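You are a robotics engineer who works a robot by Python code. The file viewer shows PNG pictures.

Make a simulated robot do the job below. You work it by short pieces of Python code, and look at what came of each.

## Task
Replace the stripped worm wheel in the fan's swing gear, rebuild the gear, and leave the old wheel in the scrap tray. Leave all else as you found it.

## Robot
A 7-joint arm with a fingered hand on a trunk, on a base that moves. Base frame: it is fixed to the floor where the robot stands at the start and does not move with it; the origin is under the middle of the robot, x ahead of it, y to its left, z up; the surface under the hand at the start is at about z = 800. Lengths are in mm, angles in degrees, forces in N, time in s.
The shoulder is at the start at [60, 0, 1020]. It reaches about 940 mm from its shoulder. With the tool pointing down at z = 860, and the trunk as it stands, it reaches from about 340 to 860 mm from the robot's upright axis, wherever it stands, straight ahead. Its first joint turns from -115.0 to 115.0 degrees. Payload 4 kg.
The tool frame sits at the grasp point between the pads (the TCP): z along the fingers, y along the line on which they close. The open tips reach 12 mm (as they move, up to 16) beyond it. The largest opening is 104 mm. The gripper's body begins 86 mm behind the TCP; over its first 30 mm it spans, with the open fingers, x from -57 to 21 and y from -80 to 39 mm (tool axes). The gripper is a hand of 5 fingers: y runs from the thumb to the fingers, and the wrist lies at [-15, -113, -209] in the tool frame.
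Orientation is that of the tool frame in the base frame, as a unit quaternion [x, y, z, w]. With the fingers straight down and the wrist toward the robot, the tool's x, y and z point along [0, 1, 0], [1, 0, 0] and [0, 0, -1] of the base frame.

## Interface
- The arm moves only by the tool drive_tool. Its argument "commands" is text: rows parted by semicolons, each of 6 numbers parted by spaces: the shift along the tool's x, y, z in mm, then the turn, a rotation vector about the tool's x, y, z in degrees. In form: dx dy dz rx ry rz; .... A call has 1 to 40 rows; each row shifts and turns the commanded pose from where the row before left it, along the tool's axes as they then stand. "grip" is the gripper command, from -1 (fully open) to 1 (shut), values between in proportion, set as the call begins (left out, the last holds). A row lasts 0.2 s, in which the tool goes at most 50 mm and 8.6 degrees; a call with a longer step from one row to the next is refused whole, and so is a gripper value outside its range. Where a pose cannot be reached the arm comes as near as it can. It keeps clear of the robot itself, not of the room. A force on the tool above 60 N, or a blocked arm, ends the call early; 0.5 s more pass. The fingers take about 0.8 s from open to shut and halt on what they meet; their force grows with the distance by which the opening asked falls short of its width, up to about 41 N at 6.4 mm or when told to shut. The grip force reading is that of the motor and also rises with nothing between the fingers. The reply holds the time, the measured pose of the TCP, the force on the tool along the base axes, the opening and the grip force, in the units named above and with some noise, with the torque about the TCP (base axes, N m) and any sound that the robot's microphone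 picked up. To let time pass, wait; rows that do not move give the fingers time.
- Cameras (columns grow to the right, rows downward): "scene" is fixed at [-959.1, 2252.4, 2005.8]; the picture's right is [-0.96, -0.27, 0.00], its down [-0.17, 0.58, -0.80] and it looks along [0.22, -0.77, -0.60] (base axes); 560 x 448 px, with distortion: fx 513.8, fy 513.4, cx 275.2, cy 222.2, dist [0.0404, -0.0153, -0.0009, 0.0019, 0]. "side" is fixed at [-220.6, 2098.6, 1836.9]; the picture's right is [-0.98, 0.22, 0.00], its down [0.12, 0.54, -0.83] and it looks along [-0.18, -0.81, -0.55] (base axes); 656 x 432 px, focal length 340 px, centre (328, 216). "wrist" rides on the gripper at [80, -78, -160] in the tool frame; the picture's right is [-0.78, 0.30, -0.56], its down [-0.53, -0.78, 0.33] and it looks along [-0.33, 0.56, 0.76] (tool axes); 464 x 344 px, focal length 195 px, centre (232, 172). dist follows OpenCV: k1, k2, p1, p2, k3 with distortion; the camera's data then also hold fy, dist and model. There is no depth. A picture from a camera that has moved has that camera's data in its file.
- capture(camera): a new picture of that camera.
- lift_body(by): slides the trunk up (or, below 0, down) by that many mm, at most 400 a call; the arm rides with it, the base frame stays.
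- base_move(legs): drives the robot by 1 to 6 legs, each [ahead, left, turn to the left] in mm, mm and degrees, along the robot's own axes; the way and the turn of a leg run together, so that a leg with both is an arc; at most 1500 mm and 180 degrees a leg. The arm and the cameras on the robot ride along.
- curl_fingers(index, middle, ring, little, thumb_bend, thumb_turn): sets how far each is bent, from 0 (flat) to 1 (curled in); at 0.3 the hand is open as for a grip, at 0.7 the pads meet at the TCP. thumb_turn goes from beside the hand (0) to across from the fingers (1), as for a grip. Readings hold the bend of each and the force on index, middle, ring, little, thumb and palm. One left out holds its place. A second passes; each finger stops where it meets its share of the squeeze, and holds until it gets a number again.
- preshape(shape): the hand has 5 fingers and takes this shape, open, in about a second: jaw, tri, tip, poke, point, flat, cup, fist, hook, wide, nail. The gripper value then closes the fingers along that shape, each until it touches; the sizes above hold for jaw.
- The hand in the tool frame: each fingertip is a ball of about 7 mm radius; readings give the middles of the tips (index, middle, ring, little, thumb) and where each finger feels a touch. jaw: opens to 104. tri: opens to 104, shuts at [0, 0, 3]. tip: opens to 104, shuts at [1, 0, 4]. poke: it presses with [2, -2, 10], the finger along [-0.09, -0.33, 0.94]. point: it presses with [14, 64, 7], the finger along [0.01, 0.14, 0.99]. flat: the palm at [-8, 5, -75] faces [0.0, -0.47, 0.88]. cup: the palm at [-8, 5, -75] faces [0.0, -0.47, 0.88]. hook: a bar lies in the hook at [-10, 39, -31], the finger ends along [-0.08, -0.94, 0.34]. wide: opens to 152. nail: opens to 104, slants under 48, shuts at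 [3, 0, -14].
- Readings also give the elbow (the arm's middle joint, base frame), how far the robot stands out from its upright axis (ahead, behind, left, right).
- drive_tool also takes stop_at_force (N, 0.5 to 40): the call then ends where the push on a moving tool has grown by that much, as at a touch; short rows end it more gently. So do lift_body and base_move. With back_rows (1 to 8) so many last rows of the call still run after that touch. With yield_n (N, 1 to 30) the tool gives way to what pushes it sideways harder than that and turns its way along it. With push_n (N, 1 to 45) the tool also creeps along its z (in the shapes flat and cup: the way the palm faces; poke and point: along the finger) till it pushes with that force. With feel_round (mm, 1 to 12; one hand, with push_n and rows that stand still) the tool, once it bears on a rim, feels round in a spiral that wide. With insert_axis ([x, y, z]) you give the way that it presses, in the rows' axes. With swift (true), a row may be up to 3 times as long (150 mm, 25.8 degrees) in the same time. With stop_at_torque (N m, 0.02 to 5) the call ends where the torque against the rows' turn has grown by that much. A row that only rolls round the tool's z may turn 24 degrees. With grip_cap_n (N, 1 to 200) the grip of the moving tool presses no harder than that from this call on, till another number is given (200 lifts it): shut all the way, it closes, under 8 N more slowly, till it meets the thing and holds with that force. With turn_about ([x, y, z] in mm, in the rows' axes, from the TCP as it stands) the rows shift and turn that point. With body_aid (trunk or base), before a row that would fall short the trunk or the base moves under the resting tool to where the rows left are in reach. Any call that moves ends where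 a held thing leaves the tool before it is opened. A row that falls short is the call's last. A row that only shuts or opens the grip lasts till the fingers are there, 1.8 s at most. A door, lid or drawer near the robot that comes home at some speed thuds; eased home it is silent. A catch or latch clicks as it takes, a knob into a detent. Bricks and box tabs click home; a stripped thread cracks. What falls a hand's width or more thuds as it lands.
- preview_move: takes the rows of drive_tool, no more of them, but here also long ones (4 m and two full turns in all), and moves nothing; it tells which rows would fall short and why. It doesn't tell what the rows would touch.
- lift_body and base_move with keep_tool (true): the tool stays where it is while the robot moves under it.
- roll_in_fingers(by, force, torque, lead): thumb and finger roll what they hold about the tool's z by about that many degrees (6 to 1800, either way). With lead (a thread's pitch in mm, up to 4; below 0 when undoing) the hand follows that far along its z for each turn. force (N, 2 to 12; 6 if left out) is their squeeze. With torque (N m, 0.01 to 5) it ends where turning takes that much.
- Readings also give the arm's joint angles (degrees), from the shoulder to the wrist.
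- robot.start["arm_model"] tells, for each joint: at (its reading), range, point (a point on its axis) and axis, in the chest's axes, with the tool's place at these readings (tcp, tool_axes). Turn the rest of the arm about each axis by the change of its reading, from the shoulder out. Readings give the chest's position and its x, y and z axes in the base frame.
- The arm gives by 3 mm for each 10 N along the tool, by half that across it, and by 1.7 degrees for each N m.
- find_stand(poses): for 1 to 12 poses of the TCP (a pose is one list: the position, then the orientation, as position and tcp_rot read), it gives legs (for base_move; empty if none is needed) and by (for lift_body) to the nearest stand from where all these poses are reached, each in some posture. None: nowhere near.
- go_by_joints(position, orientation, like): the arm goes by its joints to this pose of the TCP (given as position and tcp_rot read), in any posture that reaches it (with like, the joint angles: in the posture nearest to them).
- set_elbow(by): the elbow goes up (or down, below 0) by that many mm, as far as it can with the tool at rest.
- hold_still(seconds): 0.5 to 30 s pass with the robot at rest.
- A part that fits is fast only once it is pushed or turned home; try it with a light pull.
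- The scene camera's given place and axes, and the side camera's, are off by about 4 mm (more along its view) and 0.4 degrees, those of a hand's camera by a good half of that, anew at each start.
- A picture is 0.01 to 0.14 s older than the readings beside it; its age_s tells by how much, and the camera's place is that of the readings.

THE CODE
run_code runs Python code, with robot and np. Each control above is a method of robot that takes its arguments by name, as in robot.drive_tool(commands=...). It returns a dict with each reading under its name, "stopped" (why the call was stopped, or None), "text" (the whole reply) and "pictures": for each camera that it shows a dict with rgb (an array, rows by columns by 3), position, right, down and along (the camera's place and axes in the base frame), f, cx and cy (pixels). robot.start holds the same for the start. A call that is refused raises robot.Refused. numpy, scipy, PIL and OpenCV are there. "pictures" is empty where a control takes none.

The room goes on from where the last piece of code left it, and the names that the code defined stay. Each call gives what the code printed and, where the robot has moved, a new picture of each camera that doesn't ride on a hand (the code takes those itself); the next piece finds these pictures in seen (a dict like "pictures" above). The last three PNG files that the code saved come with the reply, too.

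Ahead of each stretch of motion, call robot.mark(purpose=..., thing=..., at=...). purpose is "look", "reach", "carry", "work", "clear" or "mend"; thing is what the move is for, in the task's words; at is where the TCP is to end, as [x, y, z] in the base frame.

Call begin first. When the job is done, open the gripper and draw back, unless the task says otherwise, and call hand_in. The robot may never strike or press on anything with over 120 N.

Request:
begin()

```text
The code runs in /workdir/runs/start0.
t: 0.0
position: [445.5, -179.7, 964.7]
tcp_rot: [0.707, 0.707, 0.0, 0.0]
contact_force: [0.6, 0.3, -0.1]
wrist_torque: [0.0, -0.01, 0.01]
width: 103.6
gripper_force: 0.1
shape: jaw
bend: [0.3, 0.3, 0.3, 0.3, 0.3, 0.97]
finger forces: [0.0, 0.0, 0.1, 0.0, 0.1, 0.0]
fingertips: [[6.0, 58.1, 2.7], [-10.9, 58.5, 3.9], [-27.8, 58.6, 0.0], [-42.4, 56.9, -19.6], [0.6, -59.0, 2.2]]
joint angles: [24.4, 6.9, -12.1, 116.7, -136.1, -32.9, 111.3]
elbow: [98.1, -16.6, 1367.4]
trunk travel left (down, up): [-600.0, 390.0]
robot x, y, heading: [-1.5, -2.2, -0.3]
stands out: [521.0, 276.0, 276.0, 276.0]
chest position: [1.7, 1.1, 1020.3]
chest axes: [[1.0, 0.0, -0.0008], [0.0, 1.0, -0.0001], [0.0008, 0.0001, 1.0]]
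at 0 s; pictures: scene, side
```

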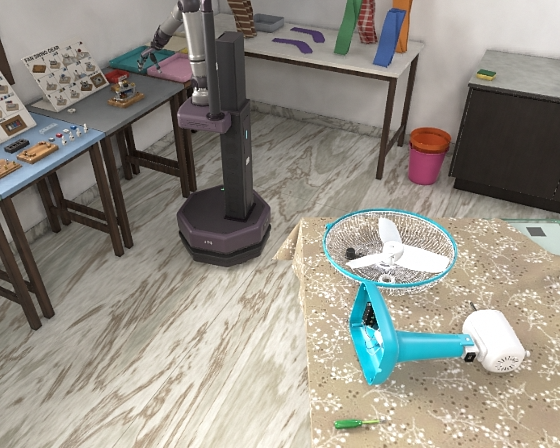

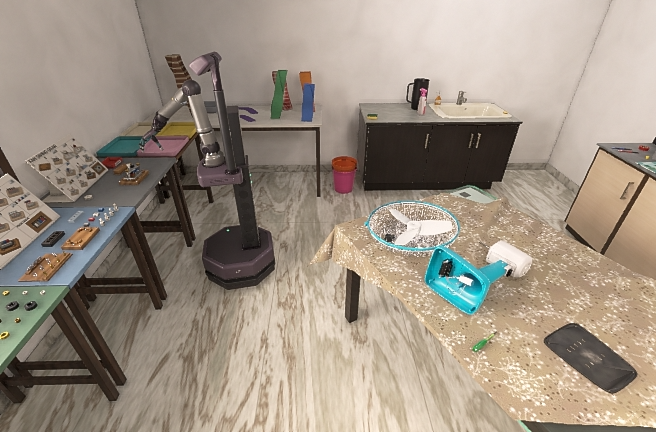

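```python
from PIL import Image
import cv2
print(robot.start.keys())
print(robot.start['arm_model'])
r=robot.capture(camera='wrist')
print(r.keys()); print(r['text'])
w=r['pictures']['wrist']
print({k:v for k,v in w.items() if k!='rgb'})
def save(img,name,s=1,box=None):
    a=img
    if box: a=a[box[1]:box[3],box[0]:box[2]]
    im=Image.fromarray(np.asarray(a).astype(np.uint8))
    im=im.resize((int(im.width*s),int(im.height*s)),Image.BICUBIC)
    im.save(name)
save(w['rgb'],'w.png',2.5)
P=robot.start['pictures']
save(P['scene']['rgb'],'a.png',5,(0,20,220,180))
save(P['side']['rgb'],'b.png',5,(0,100,220,280))
```

```text
dict_keys(['stopped', 'text', 't', 'position', 'tcp_rot', 'contact_force', 'wrist_torque', 'width', 'gripper_force', 'shape', 'bend', 'finger forces', 'fingertips', 'joint angles', 'elbow', 'trunk travel left (down, up)', 'robot x, y, heading', 'stands out', 'chest position', 'chest axes', 'pictures', 'arm_model'])
{'at': [24.43, 6.91, -12.08, 116.71, -136.06, -32.93, 111.33], 'range': [[-112.0, 112.0], [-18.0, 155.0], [-147.0, 147.0], [2.0, 152.0], [-164.0, 164.0], [-115.0, 115.0], [-172.0, 172.0]], 'point': [[59.3, -0.1, -99.8], [59.2, -0.2, 0.2], [70.6, -5.4, 104.4], [97.3, -17.6, 347.6], [171.6, -74.3, 286.0], [329.5, -194.8, 154.9], [371.7, -194.8, 99.0]], 'axis': [[0.0008, 0.0001, -1.0], [0.4135, 0.9105, 0.0005], [0.1087, -0.0499, 0.9928], [0.5935, 0.8045, -0.0246], [0.6635, -0.5064, -0.5508], [-0.7435, -0.3638, -0.5612], [0.6024, 0.0001, -0.7982]], 'slides': [False, False, False, False, False, False, False], 'tcp': [443.1, -179.8, -54.3], 'tool_axes': [[0.0, 1.0, 0.0001], [1.0, 0.0, 0.0008], [0.0008, 0.0001, -1.0]]}
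dict_keys(['stopped', 'text', 'taken', 'pictures'])
taken
{'position': array([ 368.6,  -99.7, 1124.6]), 'right': array([ 0.2965, -0.7767,  0.5558]), 'down': array([-0.7777, -0.5341, -0.3314]), 'along': array([ 0.5543, -0.3339, -0.7624]), 'f': 195.1, 'cx': 232.0, 'cy': 172.0, 'age_s': 0.113}
at 0 s; pictures: w.png, a.png, b.png
```

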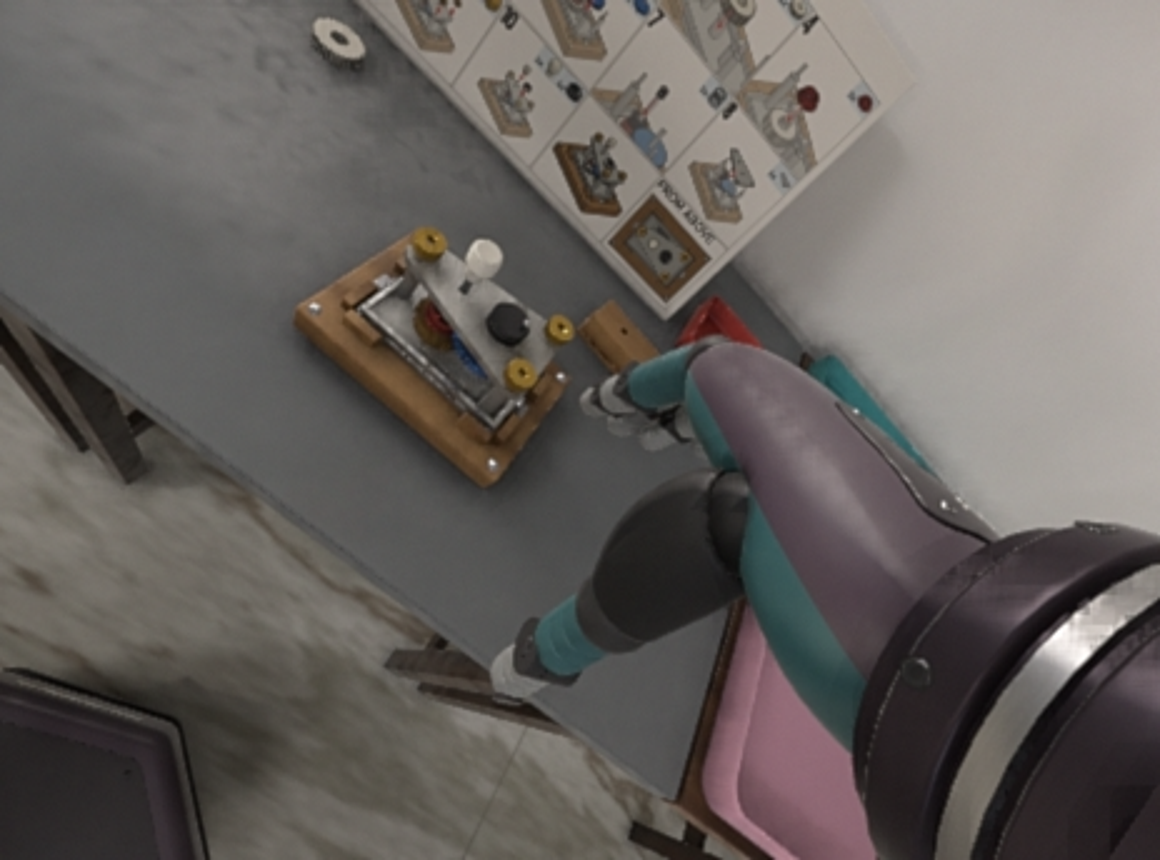

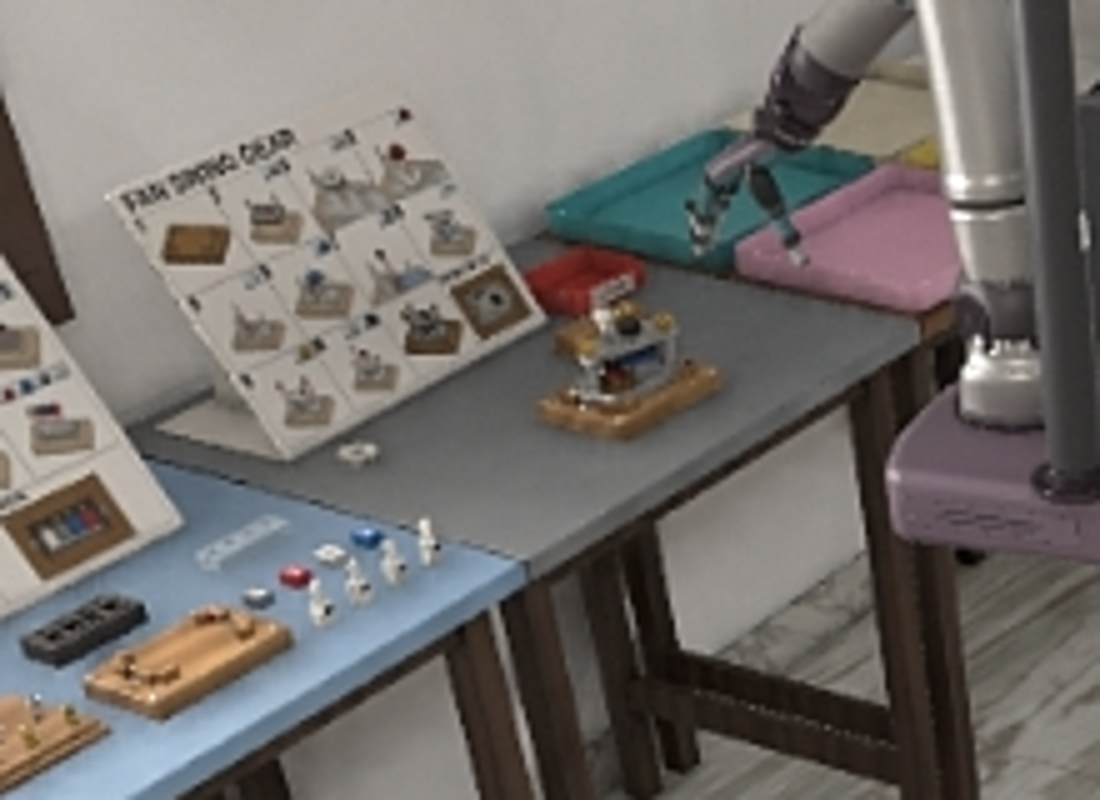

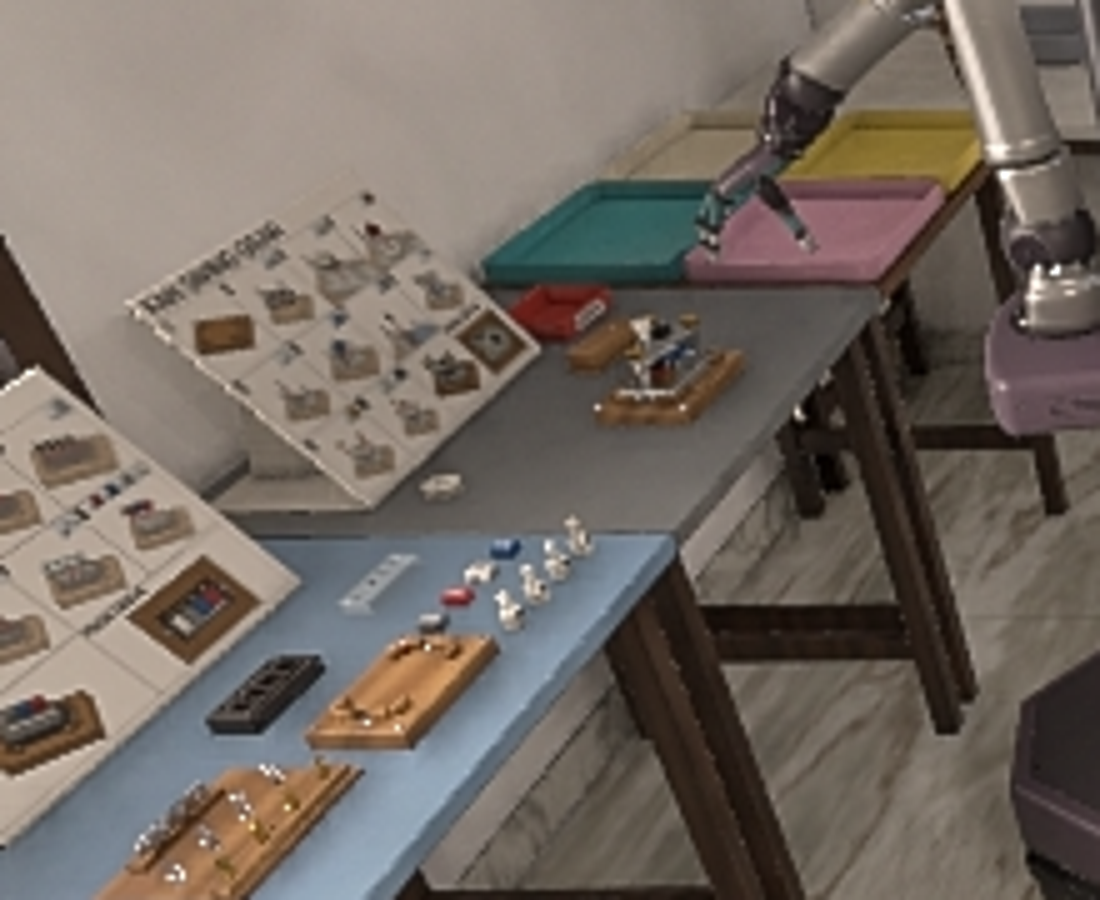

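```python
from scipy.spatial.transform import Rotation as R
import time
np.set_printoptions(precision=1,suppress=True,linewidth=160)
def ray(p,u,v):
    if 'dist' in p and p.get('dist') is not None:
        K=np.array([[p['f'],0,p['cx']],[0,p.get('fy',p['f']),p['cy']],[0,0,1]])
        x,y=cv2.undistortPoints(np.array([[[u,v]]],float),K,np.array(p['dist'],float))[0,0]
    else: x,y=(u-p['cx'])/p['f'],(v-p['cy'])/p['f']
    d=x*np.array(p['right'])+y*np.array(p['down'])+np.array(p['along'])
    return np.array(p['position'],float),d/np.linalg.norm(d)
def onz(p,u,v,z):
    o,d=ray(p,u,v); return o+d*(z-o[2])/d[2]
def proj(p,X):
    X=np.asarray(X,float)-np.array(p['position'])
    x,y,z=X@np.array(p['right']),X@np.array(p['down']),X@np.array(p['along'])
    x=x/z;y=y/z
    if 'dist' in p and p.get('dist') is not None:
        k1,k2,p1,p2,k3=p['dist']; r2=x*x+y*y; k=1+k1*r2+k2*r2*r2
        x,y=x*k+2*p1*x*y+p2*(r2+2*x*x), y*k+p1*(r2+2*y*y)+2*p2*x*y
    return np.stack([p['f']*x+p['cx'],p.get('fy',p['f'])*y+p['cy']],-1)
def tri(obs):
    A=np.zeros((3,3));b=np.zeros(3)
    for p,u,v in obs:
        o,d=ray(p,u,v);M=np.eye(3)-np.outer(d,d);A+=M;b+=M@o
    X=np.linalg.solve(A,b)
    return X,[np.round(proj(p,X)-[u,v],1) for p,u,v in obs]
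def cap(n=8,cam='wrist'):
    ps=[robot.capture(camera=cam)['pictures'][cam] for i in range(n)]
    p=dict(ps[-1]); p['rgb']=np.mean([q['rgb'].astype(float) for q in ps],0)
    for k in ['position','right','down','along']: p[k]=np.mean([q[k] for q in ps],0)
    return p
t0=time.time()
w0=cap(); print(time.time()-t0)
print({k:v for k,v in P['scene'].items() if k!='rgb'})
save(w0['rgb'],'w.png',8,(105,75,265,205))
save(w0['rgb'],'a.png',6,(135,0,375,135))
for n,(u,v,z) in dict(wheel=(339,42,810),c1=(298,310,815),c2=(488,478,815),c3=(568,378,815),card=(667,318,800),card2=(360,0,800),blk=(622,331,820),tray=(716,298,825),knobw=(483,255,900),nut=(428,241,885),nut2=(520,373,885),nut3=(560,328,885)).items():
    print(n,onz(w0,u/2.5,v/2.5,z))
print(tri([(w0,339/2.5,42/2.5),(P['scene'],357/5,20+452/5),(P['side'],440/5,100+484/5)]))
print(tri([(w0,667/2.5,318/2.5),(P['scene'],548/5,20+320/5),(P['side'],540/5,100+350/5)]))
print(tri([(P['scene'],285/5,20+460/5),(P['side'],370/5,100+508/5)]))
print(tri([(w0,915/2.5,80/2.5),(P['scene'],393/5,20+82/5),(P['side'],355/5,100+175/5)]))
print(onz(P['scene'],285/5,20+460/5,802))
```

```text
3.610966920852661
{'position': array([-959.1, 2252.4, 2005.8]), 'right': array([-1. , -0.3,  0. ]), 'down': array([-0.2,  0.6, -0.8]), 'along': array([ 0.2, -0.8, -0.6]), 'f': 513.8, 'cx': 275.2, 'cy': 222.2, 'fy': 513.4, 'dist': array([ 0., -0., -0.,  0.,  0.]), 'model': 'radial', 'age_s': 0.107}
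wheel [786.1  93.4 810. ]
c1 [546.  -23.5 815. ]
c2 [ 513.7 -182.3  815. ]
c3 [ 631.9 -207.5  815. ]
card [ 803.  -293.1  800. ]
card2 [866.7 119.7 800. ]
blk [ 715.7 -237.3  820. ]
tray [ 859.  -334.6  825. ]
knobw [599.3 -96.1 900. ]
nut [595.2 -65.5 885. ]
nut2 [ 552.7 -152.9  885. ]
nut3 [ 604.5 -163.4  885. ]
(array([788. ,  91.8, 817.8]), [array([ 1.9, -3.2]), array([0.3, 1. ]), array([0.7, 0. ])])
(array([ 786.5, -286.4,  817.1]), [array([ 1.4, -0.8]), array([-0.5,  1.1]), array([ 0.7, -0.4])])
(array([859.1, 119.7, 813.8]), [array([0.1, 0.6]), array([-0.1, -0.5])])
(array([ 934.6, -309.6, 1068.2]), [array([ 2.9, -1.4]), array([0.4, 1.6]), array([-0.4, -0.4])])
[881.6  92.5 802. ]
at 0 s; pictures: w.png, a.png
```

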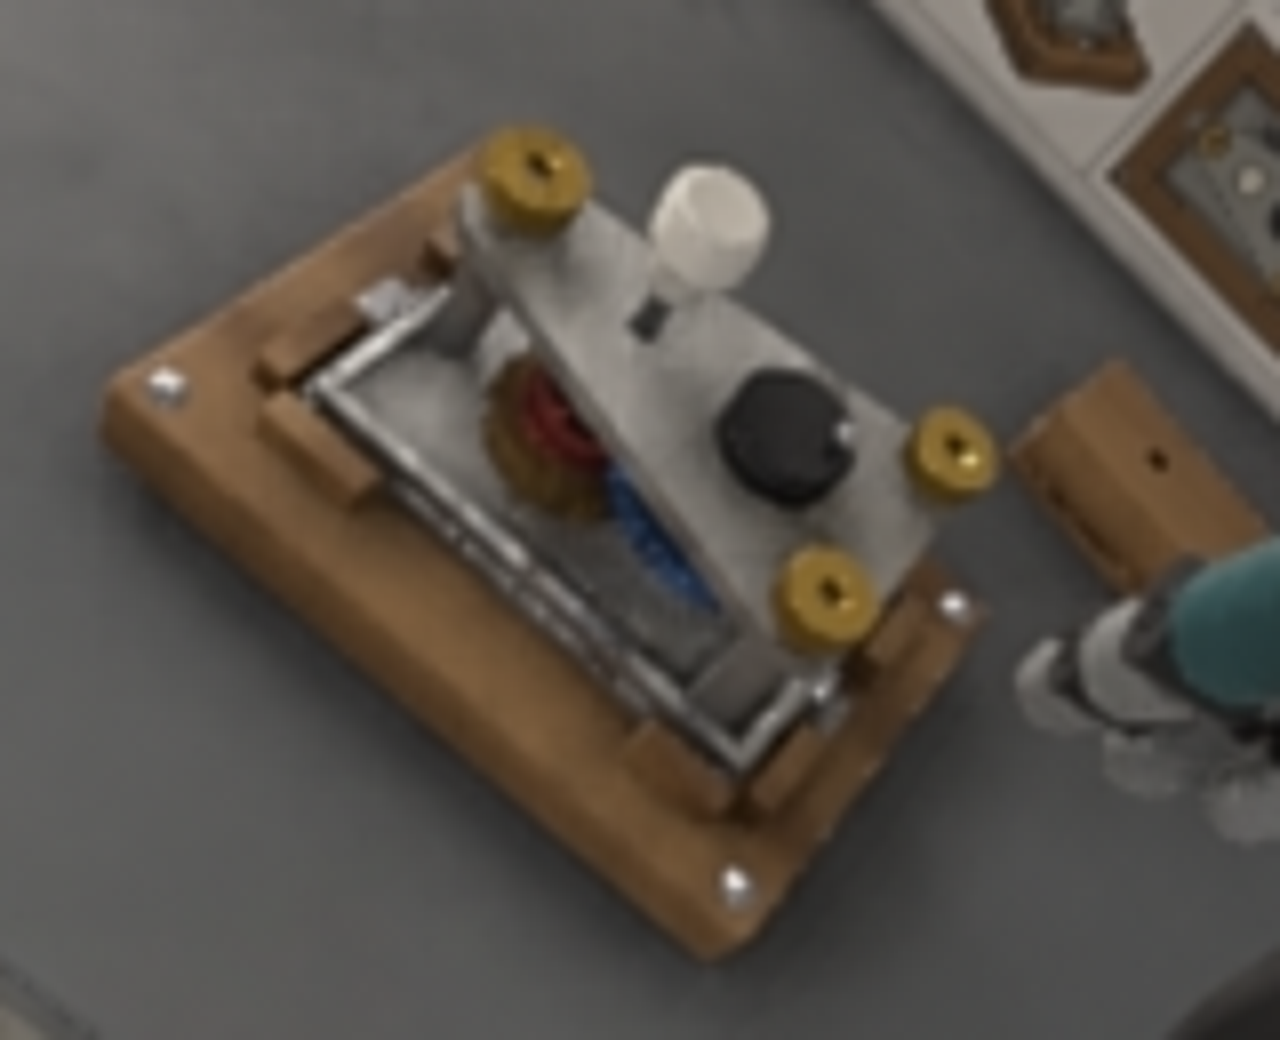

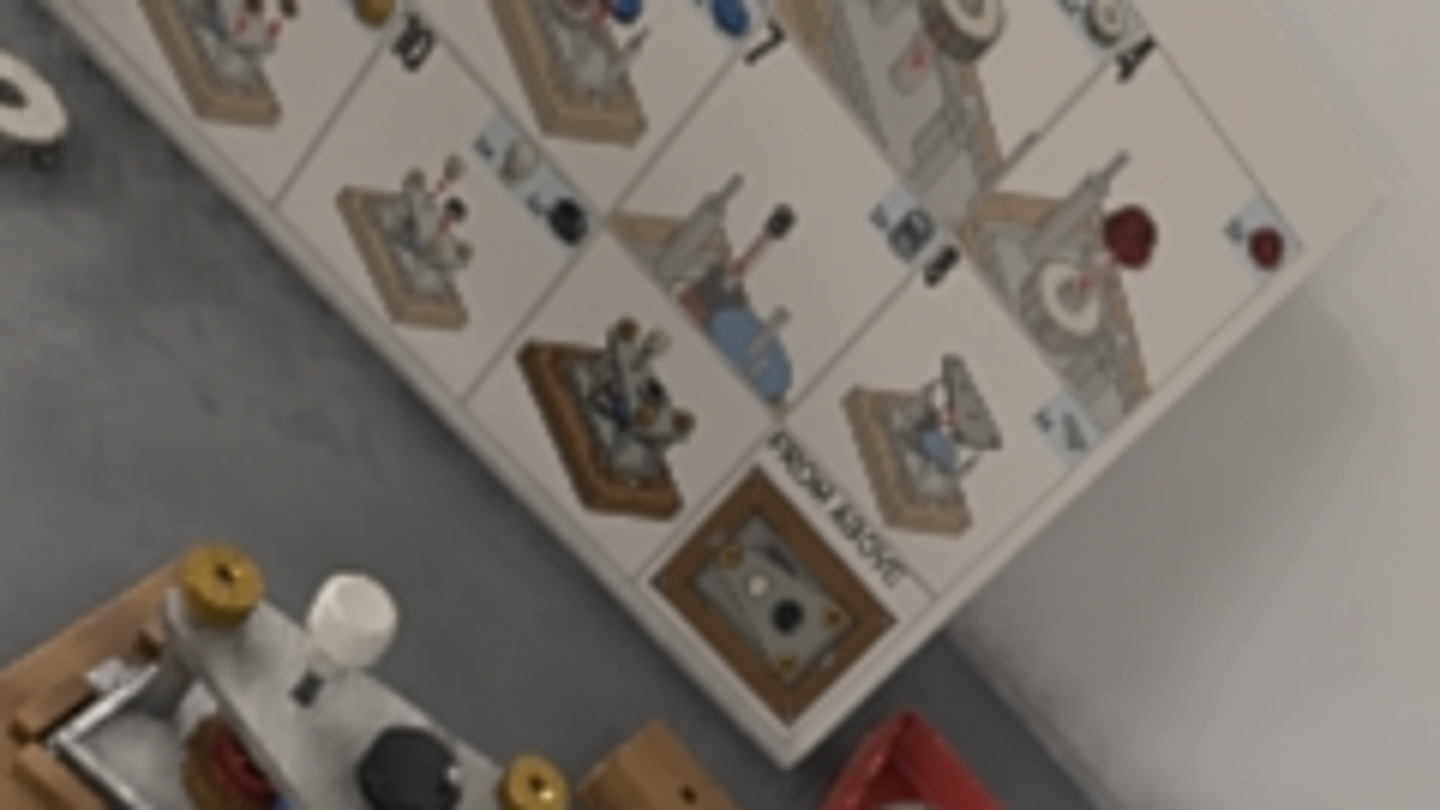

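```python
np.set_printoptions(precision=2,suppress=True,linewidth=160)
st=robot.start
def pose_of(r): return np.array(r['position'],float),R.from_quat(r['tcp_rot'])
p0,R0=pose_of(st); print(st['position'],st['tcp_rot'])
RD=R.from_matrix(np.array([[0,1,0],[1,0,0],[0,0,-1]]).T)
CAMp=R0.inv().apply(w0['position']-p0); CAMR=np.array([R0.inv().apply(w0[k]) for k in ['right','down','along']])
print(CAMp,CAMR)
def camat(p,Rr):
    return dict(position=p+Rr.apply(CAMp),right=Rr.apply(CAMR[0]),down=Rr.apply(CAMR[1]),along=Rr.apply(CAMR[2]),f=195.1,cx=232.,cy=172.)
BR=np.array([786,-286,815.]);BL=np.array([859,120,815.]);UP=np.array([149,-24,253.])
cn=np.cross(BR-BL,UP);cn/=np.linalg.norm(cn);print(cn)
handpoly=np.array([(228,160),(250,140),(290,130),(340,150),(400,205),(464,200),(464,344),(335,344),(335,300),(295,250),(230,280),(195,285),(192,260),(228,230),(245,195)],np.float32)
handpts=np.array([[x,y,z] for x in(-58,24) for y in (-68,74) for z in(-129,11)]+[[-15,-113,-209],[80,-78,-160]],float)
cells=[(i,j) for i in range(4) for j in range(3)]
def cellpt(a,b): return BL+(BR-BL)*a+UP*b
def score(x,want,verb=False):
    p=x[:3];Rr=R.from_rotvec(x[3:],degrees=True)*RD;c=camat(p,Rr)
    H=p+Rr.apply(handpts)
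    pen=max(0,30-((H-BL)@cn).min())+max(0,935-H[:,2].min())
    res=[]
    for i,j in want:
        cs=[cellpt((i+a)/4,(j+b)*0.3) for a,b in((0.05,0.05),(.95,0.05),(.95,.95),(0.05,.95))]
        uv=proj(c,np.array(cs)).astype(np.float32)
        for u,v in uv:
            pen+=max(0,4-u)+max(0,u-460)+max(0,4-v)+max(0,v-340)+max(0,cv2.pointPolygonTest(handpoly,(float(u),float(v)),True))
        res.append(min(np.linalg.norm(uv[1]-uv[0]),np.linalg.norm(uv[2]-uv[1]),np.sqrt(cv2.contourArea(uv))))
    if verb: print(np.round(res),pen)
    return -0.5*min(res)-0.5*np.mean(res)+3*pen+0.12*np.linalg.norm(x[3:])
from scipy.optimize import minimize
for want in ([(i,j) for i in range(4) for j in (1,2) if (i,j)!=(0,2)]+[(0,0),(1,0)],[(2,2),(3,2),(0,1),(1,1),(2,1)]):
    best=None
    for k in range(6):
        x0=np.array([750,-130,980,0,-30,0])+np.random.randn(6)*[30,40,30,15,15,25]
        o=minimize(score,x0,args=(want,),method='Nelder-Mead',options=dict(maxiter=1200,initial_simplex=np.vstack([x0,x0+np.eye(6)*15])))
        if best is None or o.fun<best.fun: best=o
    print(best.x,best.fun);score(best.x,want,True)
```

```text
[445.5, -179.7, 964.7] [0.707, 0.707, 0.0, 0.0]
[  80.   -76.9 -159.9] [[-0.78  0.3  -0.56]
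 [-0.53 -0.78  0.33]
 [-0.33  0.55  0.76]]
[-0.85  0.15  0.51]
[ 873.56 -175.42 1096.46  -28.25  -19.65   41.37] -53.79144674301984
[60. 63. 57. 66. 60. 69. 62. 64. 68.] 0
[ 881.62 -181.32 1093.5   -26.49  -37.45   35.47] -67.66579684537437
[71. 78. 71. 81. 91.] 0
at 0 s; pictures: none, as the robot has not moved
```

```python
def rectify(p,O,U,V,W,Hh,ppm=3):
    a,b=np.meshgrid(np.arange(int(W*ppm))/ppm,np.arange(int(Hh*ppm))/ppm)
    X=O+a[...,None]*U+b[...,None]*V
    uv=proj(p,X).astype(np.float32)
    return cv2.remap(np.asarray(p['rgb'],np.float32),uv[...,0]-0.5,uv[...,1]-0.5,cv2.INTER_LANCZOS4)
def enh(a,g=1.0,sh=0.8,sig=3):
    a=np.asarray(a,np.float32)
    a=a+sh*(a-cv2.GaussianBlur(a,(0,0),sig))
    return np.clip(a*g,0,255)
U=(BR-BL)/np.linalg.norm(BR-BL);V=-UP/np.linalg.norm(UP)
save(enh(rectify(w0,BL+UP-U*10-V*10,U,V,440,330),1.4),'a.png')
sc=cap(8,'scene'); sd=cap(8,'side')
save(enh(rectify(sc,BL+UP-U*10-V*10,U,V,440,330),1.1,1,6),'b.png')
```

```text
at 0 s; pictures: a.png, b.png
```

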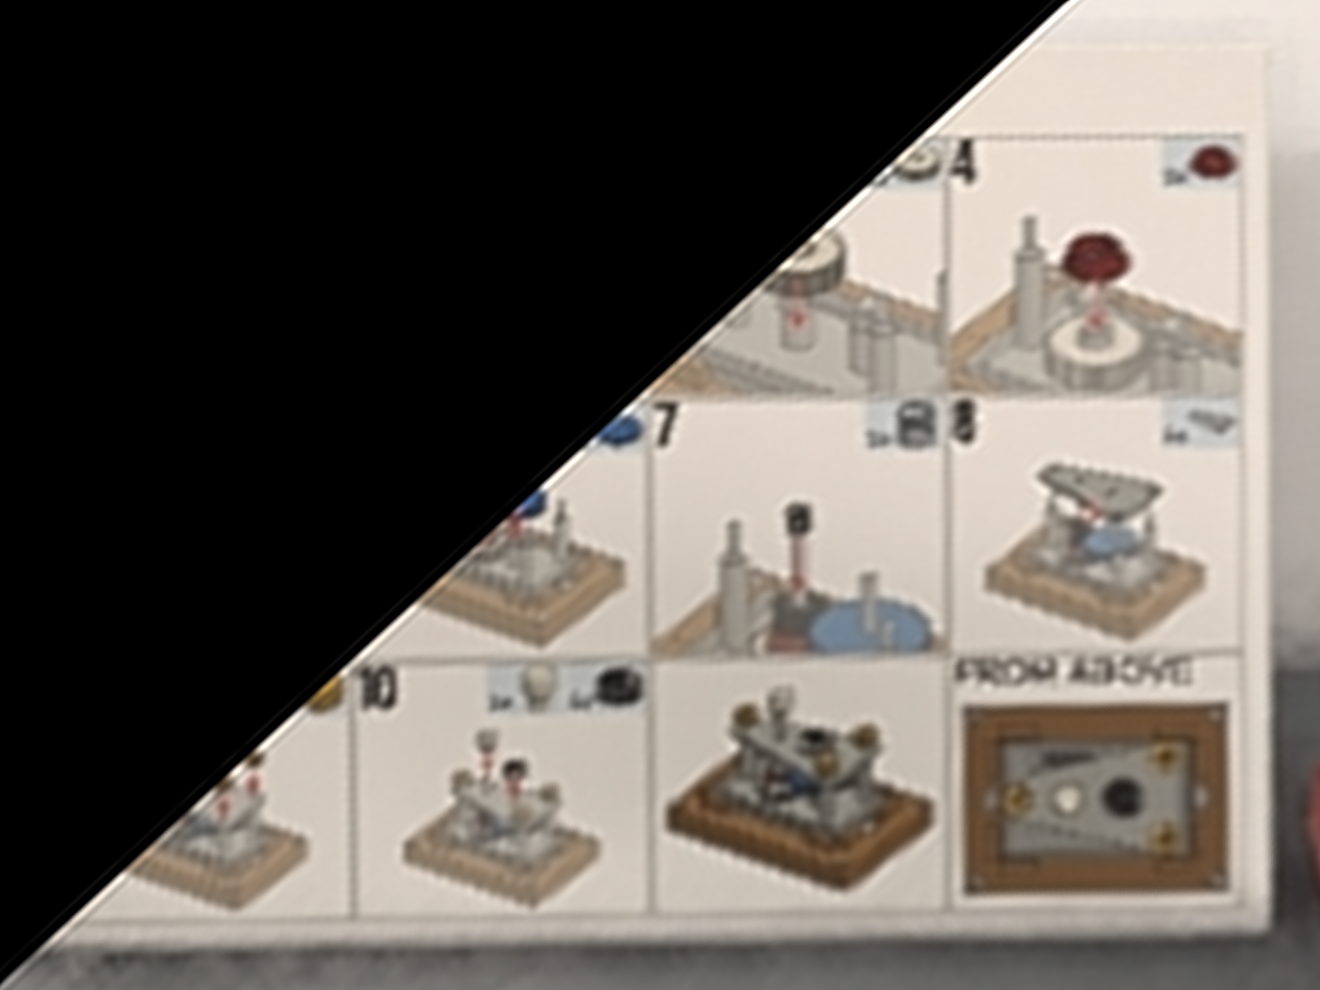

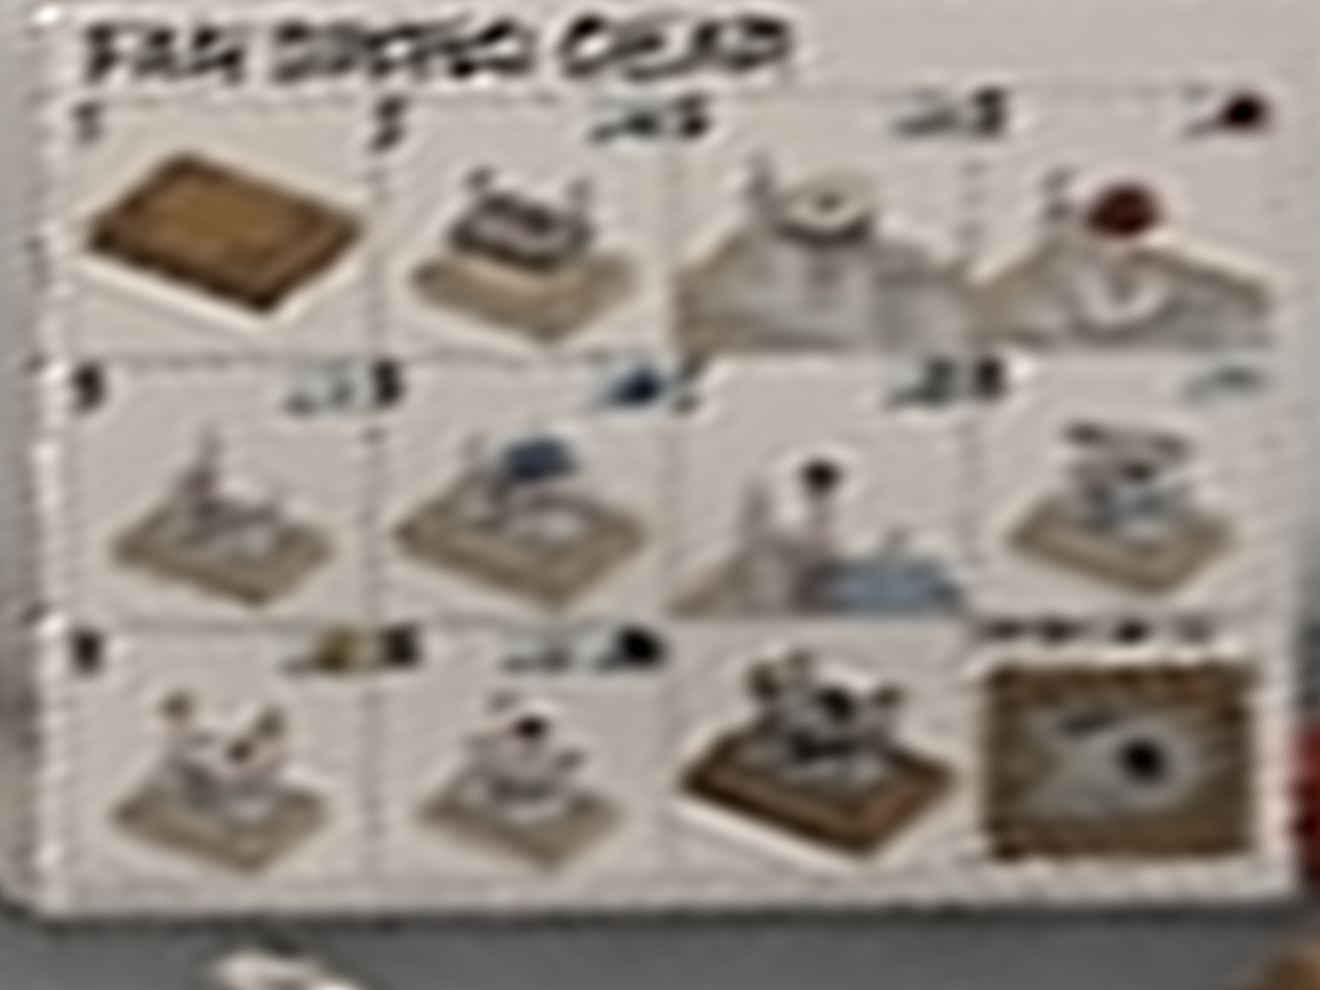

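```python
LOG=[]
class S: pass
S.r=st; S.p,S.R=pose_of(st)   # commanded pose, tracked
def rows_to(wps,p=None,Rr=None,step=40,ang=7.5):
    p=S.p.copy() if p is None else np.array(p,float); Rr=S.R if Rr is None else Rr
    rows=[]
    for wp in wps:
        q=np.array(wp[0],float); Q=wp[1] if wp[1] is not None else Rr
        stp=wp[2] if len(wp)>2 else step
        rv=(Rr.inv()*Q).as_rotvec()
        n=max(1,int(np.ceil(max(np.linalg.norm(q-p)/stp,np.degrees(np.linalg.norm(rv))/ang)-1e-6)))
        pa,Ra=p.copy(),Rr
        for i in range(1,n+1):
            pn=pa+(q-pa)*i/n; Rn=Ra*R.from_rotvec(rv*i/n)
            rows.append(np.r_[Rr.inv().apply(pn-p),(Rr.inv()*Rn).as_rotvec(degrees=True)])
            p,Rr=pn,Rn
    return rows,p,Rr
def txt(rows): return '; '.join(' '.join('%.3f'%v for v in r) for r in rows)
def yawR(a): return R.from_euler('z',a,degrees=True)*RD
def brief(r):
    p,Rr=pose_of(r)
    print('t',r['t'],'p',p,'rot',(Rr*RD.inv()).as_rotvec(degrees=True),'F',r['contact_force'],'T',r['wrist_torque'],'w',r['width'],'gf',r['gripper_force'],'ff',r['finger forces'],'stop:',r['stopped'])
    extra=[l for l in r['text'].split('\n') if l.split(':')[0] not in st.keys()]
    if extra: print('   ',extra)
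want=[(2,2),(0,1),(1,1),(2,1),(0,0),(1,0)]
res=[]
for k in range(14):
    x0=np.array([780,-60,980,0,-20,20])+np.random.randn(6)*[30,40,30,15,15,25]
    o=minimize(score,x0,args=(want,),method='Nelder-Mead',options=dict(maxiter=1500,initial_simplex=np.vstack([x0,x0+np.eye(6)*15])))
    res.append(o)
for o in sorted(res,key=lambda o:o.fun)[:6]:
    print(o.x,o.fun);score(o.x,want,True)
print(st['text'])
```

```text
[ 877.59  -44.06 1056.33  -45.55  -17.14   36.6 ] -57.04828572649376
[56. 71. 69. 67. 88. 84.] 2.3841858e-06
[ 833.65  -43.68 1019.46  -70.03  -38.19   59.41] -51.953907814051114
[56. 56. 68. 86. 73. 94.] 0
[ 824.76  -56.62 1047.7   -63.84  -35.39   57.54] -50.669460084468014
[55. 55. 65. 79. 69. 86.] 0
[819.99 -93.87 995.22 -34.62 -60.4   39.65] -47.51595861482283
[45. 54. 63. 77. 76. 99.] 0
[ 829.76 -108.04 1006.19  -50.07  -55.47   53.03] -46.53730803578084
[49. 49. 62. 82. 60. 92.] 0
[ 773.4  -129.39  985.03    6.6     0.82  -19.8 ] -44.26520331653294
[64. 64. 54. 48. 46. 41.] 0
t: 0.0
position: [445.5, -179.7, 964.7]
tcp_rot: [0.707, 0.707, 0.0, 0.0]
contact_force: [0.6, 0.3, -0.1]
wrist_torque: [0.0, -0.01, 0.01]
width: 103.6
gripper_force: 0.1
shape: jaw
bend: [0.3, 0.3, 0.3, 0.3, 0.3, 0.97]
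finger forces: [0.0, 0.0, 0.1, 0.0, 0.1, 0.0]
fingertips: [[6.0, 58.1, 2.7], [-10.9, 58.5, 3.9], [-27.8, 58.6, 0.0], [-42.4, 56.9, -19.6], [0.6, -59.0, 2.2]]
joint angles: [24.4, 6.9, -12.1, 116.7, -136.1, -32.9, 111.3]
elbow: [98.1, -16.6, 1367.4]
trunk travel left (down, up): [-600.0, 390.0]
robot x, y, heading: [-1.5, -2.2, -0.3]
stands out: [521.0, 276.0, 276.0, 276.0]
chest position: [1.7, 1.1, 1020.3]
chest axes: [[1.0, 0.0, -0.0008], [0.0, 1.0, -0.0001], [0.0008, 0.0001, 1.0]]
at 0 s; pictures: none, as the robot has not moved
```

```python
def drive(wps,show=True,still=0,step=40,ang=7.5,**kw):
    rows,p,Rr=rows_to(wps,step=step,ang=ang)
    rows+= [np.zeros(6)]*still
    r=robot.drive_tool(commands=txt(rows),**kw)
    S.r=r
    if r['stopped'] or any(k in kw for k in('push_n','yield_n','feel_round')): S.p,S.R=pose_of(r)
    else: S.p,S.R=p,Rr
    LOG.append((r['t'],p,Rr,{k:v for k,v in r.items() if k!='pictures'}))
    if show: brief(r)
    return r
def prev(wps):
    rows,p,Rr=rows_to(wps,step=150,ang=20)
    r=robot.preview_move(commands=txt(rows)); print(r['text'])
tp=np.array([862,-44,1050.]);tR=R.from_rotvec([-42,-17,34],degrees=True)*RD
score(np.r_[tp,-42,-17,34],want,True)
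prev([(tp,tR)])
print(tp+tR.apply([-15,-113,-209]), camat(tp,tR))
```

```text
[52. 66. 63. 61. 79. 75.] 6.354133616445159
every row is in reach
fingertips at the last pose, as now bent (base frame): [[905.0, -7.0, 1047.0], [914.0, -17.0, 1058.0], [919.0, -25.0, 1073.0], [914.0, -25.0, 1097.0], [814.0, -81.0, 1046.0]]
[ 683.66   -8.34 1203.62] {'position': array([ 696.48,   43.03, 1103.94]), 'right': array([0.3 , 0.02, 0.95]), 'down': array([-0.26, -0.96,  0.1 ]), 'along': array([ 0.92, -0.27, -0.28]), 'f': 195.1, 'cx': 232.0, 'cy': 172.0}
at 0 s; pictures: scene, side
```

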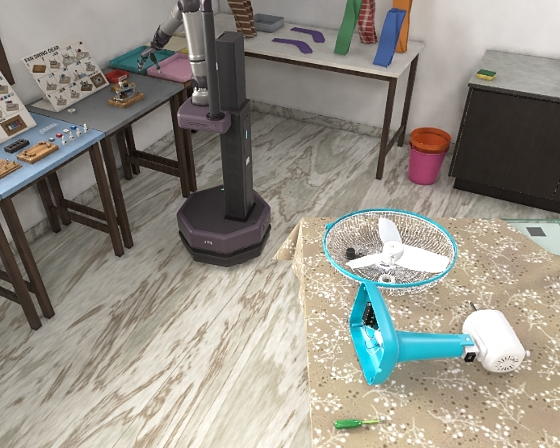

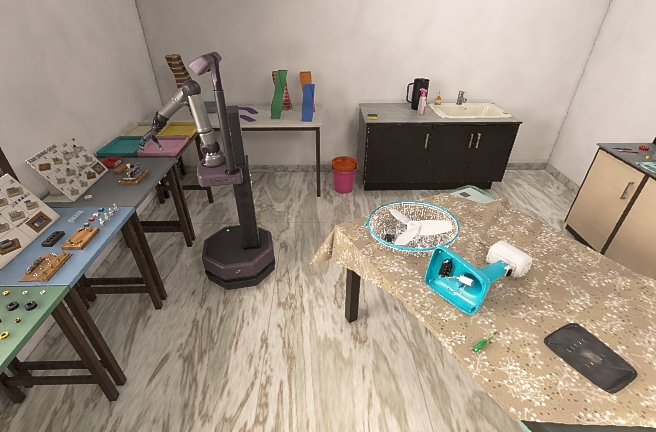

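```python
robot.mark(purpose='look',thing='guide card of the swing gear',at=tp.tolist())
V={'w0':w0}
def snap(name,n=8):
    p=cap(n); p['tcp']=pose_of(S.r); p['cmd']=(S.p.copy(),S.R); V[name]=p; return p
drive([([590,-140,985],R.from_rotvec([-12,-5,10],degrees=True)*RD)])
w=snap('w1')
save(enh(w['rgb'],1.2,0.5,1),'w.png',3)
drive([(tp,tR)])
w=snap('w2')
save(enh(w['rgb'],1.1,0.5,1),'a.png',3)
save(enh(rectify(w,BL+UP-U*10+UP/np.linalg.norm(UP)*10,U,-UP/np.linalg.norm(UP),440,330,3.5),1.1),'b.png')
```

```text
t 1.6 p [ 590.2 -136.8  987.1] rot [-12.12  -4.96  10.01] F [-0.3, 0.2, -1.0] T [0.01, 0.0, -0.02] w 103.6 gf 0.1 ff [0.0, 0.1, 0.0, 0.1, 0.1, 0.1] stop: None
    ["joints allow a turn about the tool's z of: [30.0, -150.0]"]
t 4.0 p [ 859.4  -41.6 1051.4] rot [-41.97 -16.8   34.03] F [-0.3, -0.4, -0.6] T [0.02, -0.01, -0.03] w 103.6 gf 0.1 ff [0.0, 0.1, 0.1, 0.1, 0.0, 0.1] stop: None
    ["joints allow a turn about the tool's z of: [40.0, -30.0]"]
at 4 s; pictures: scene, side, w.png, a.png, b.png
```

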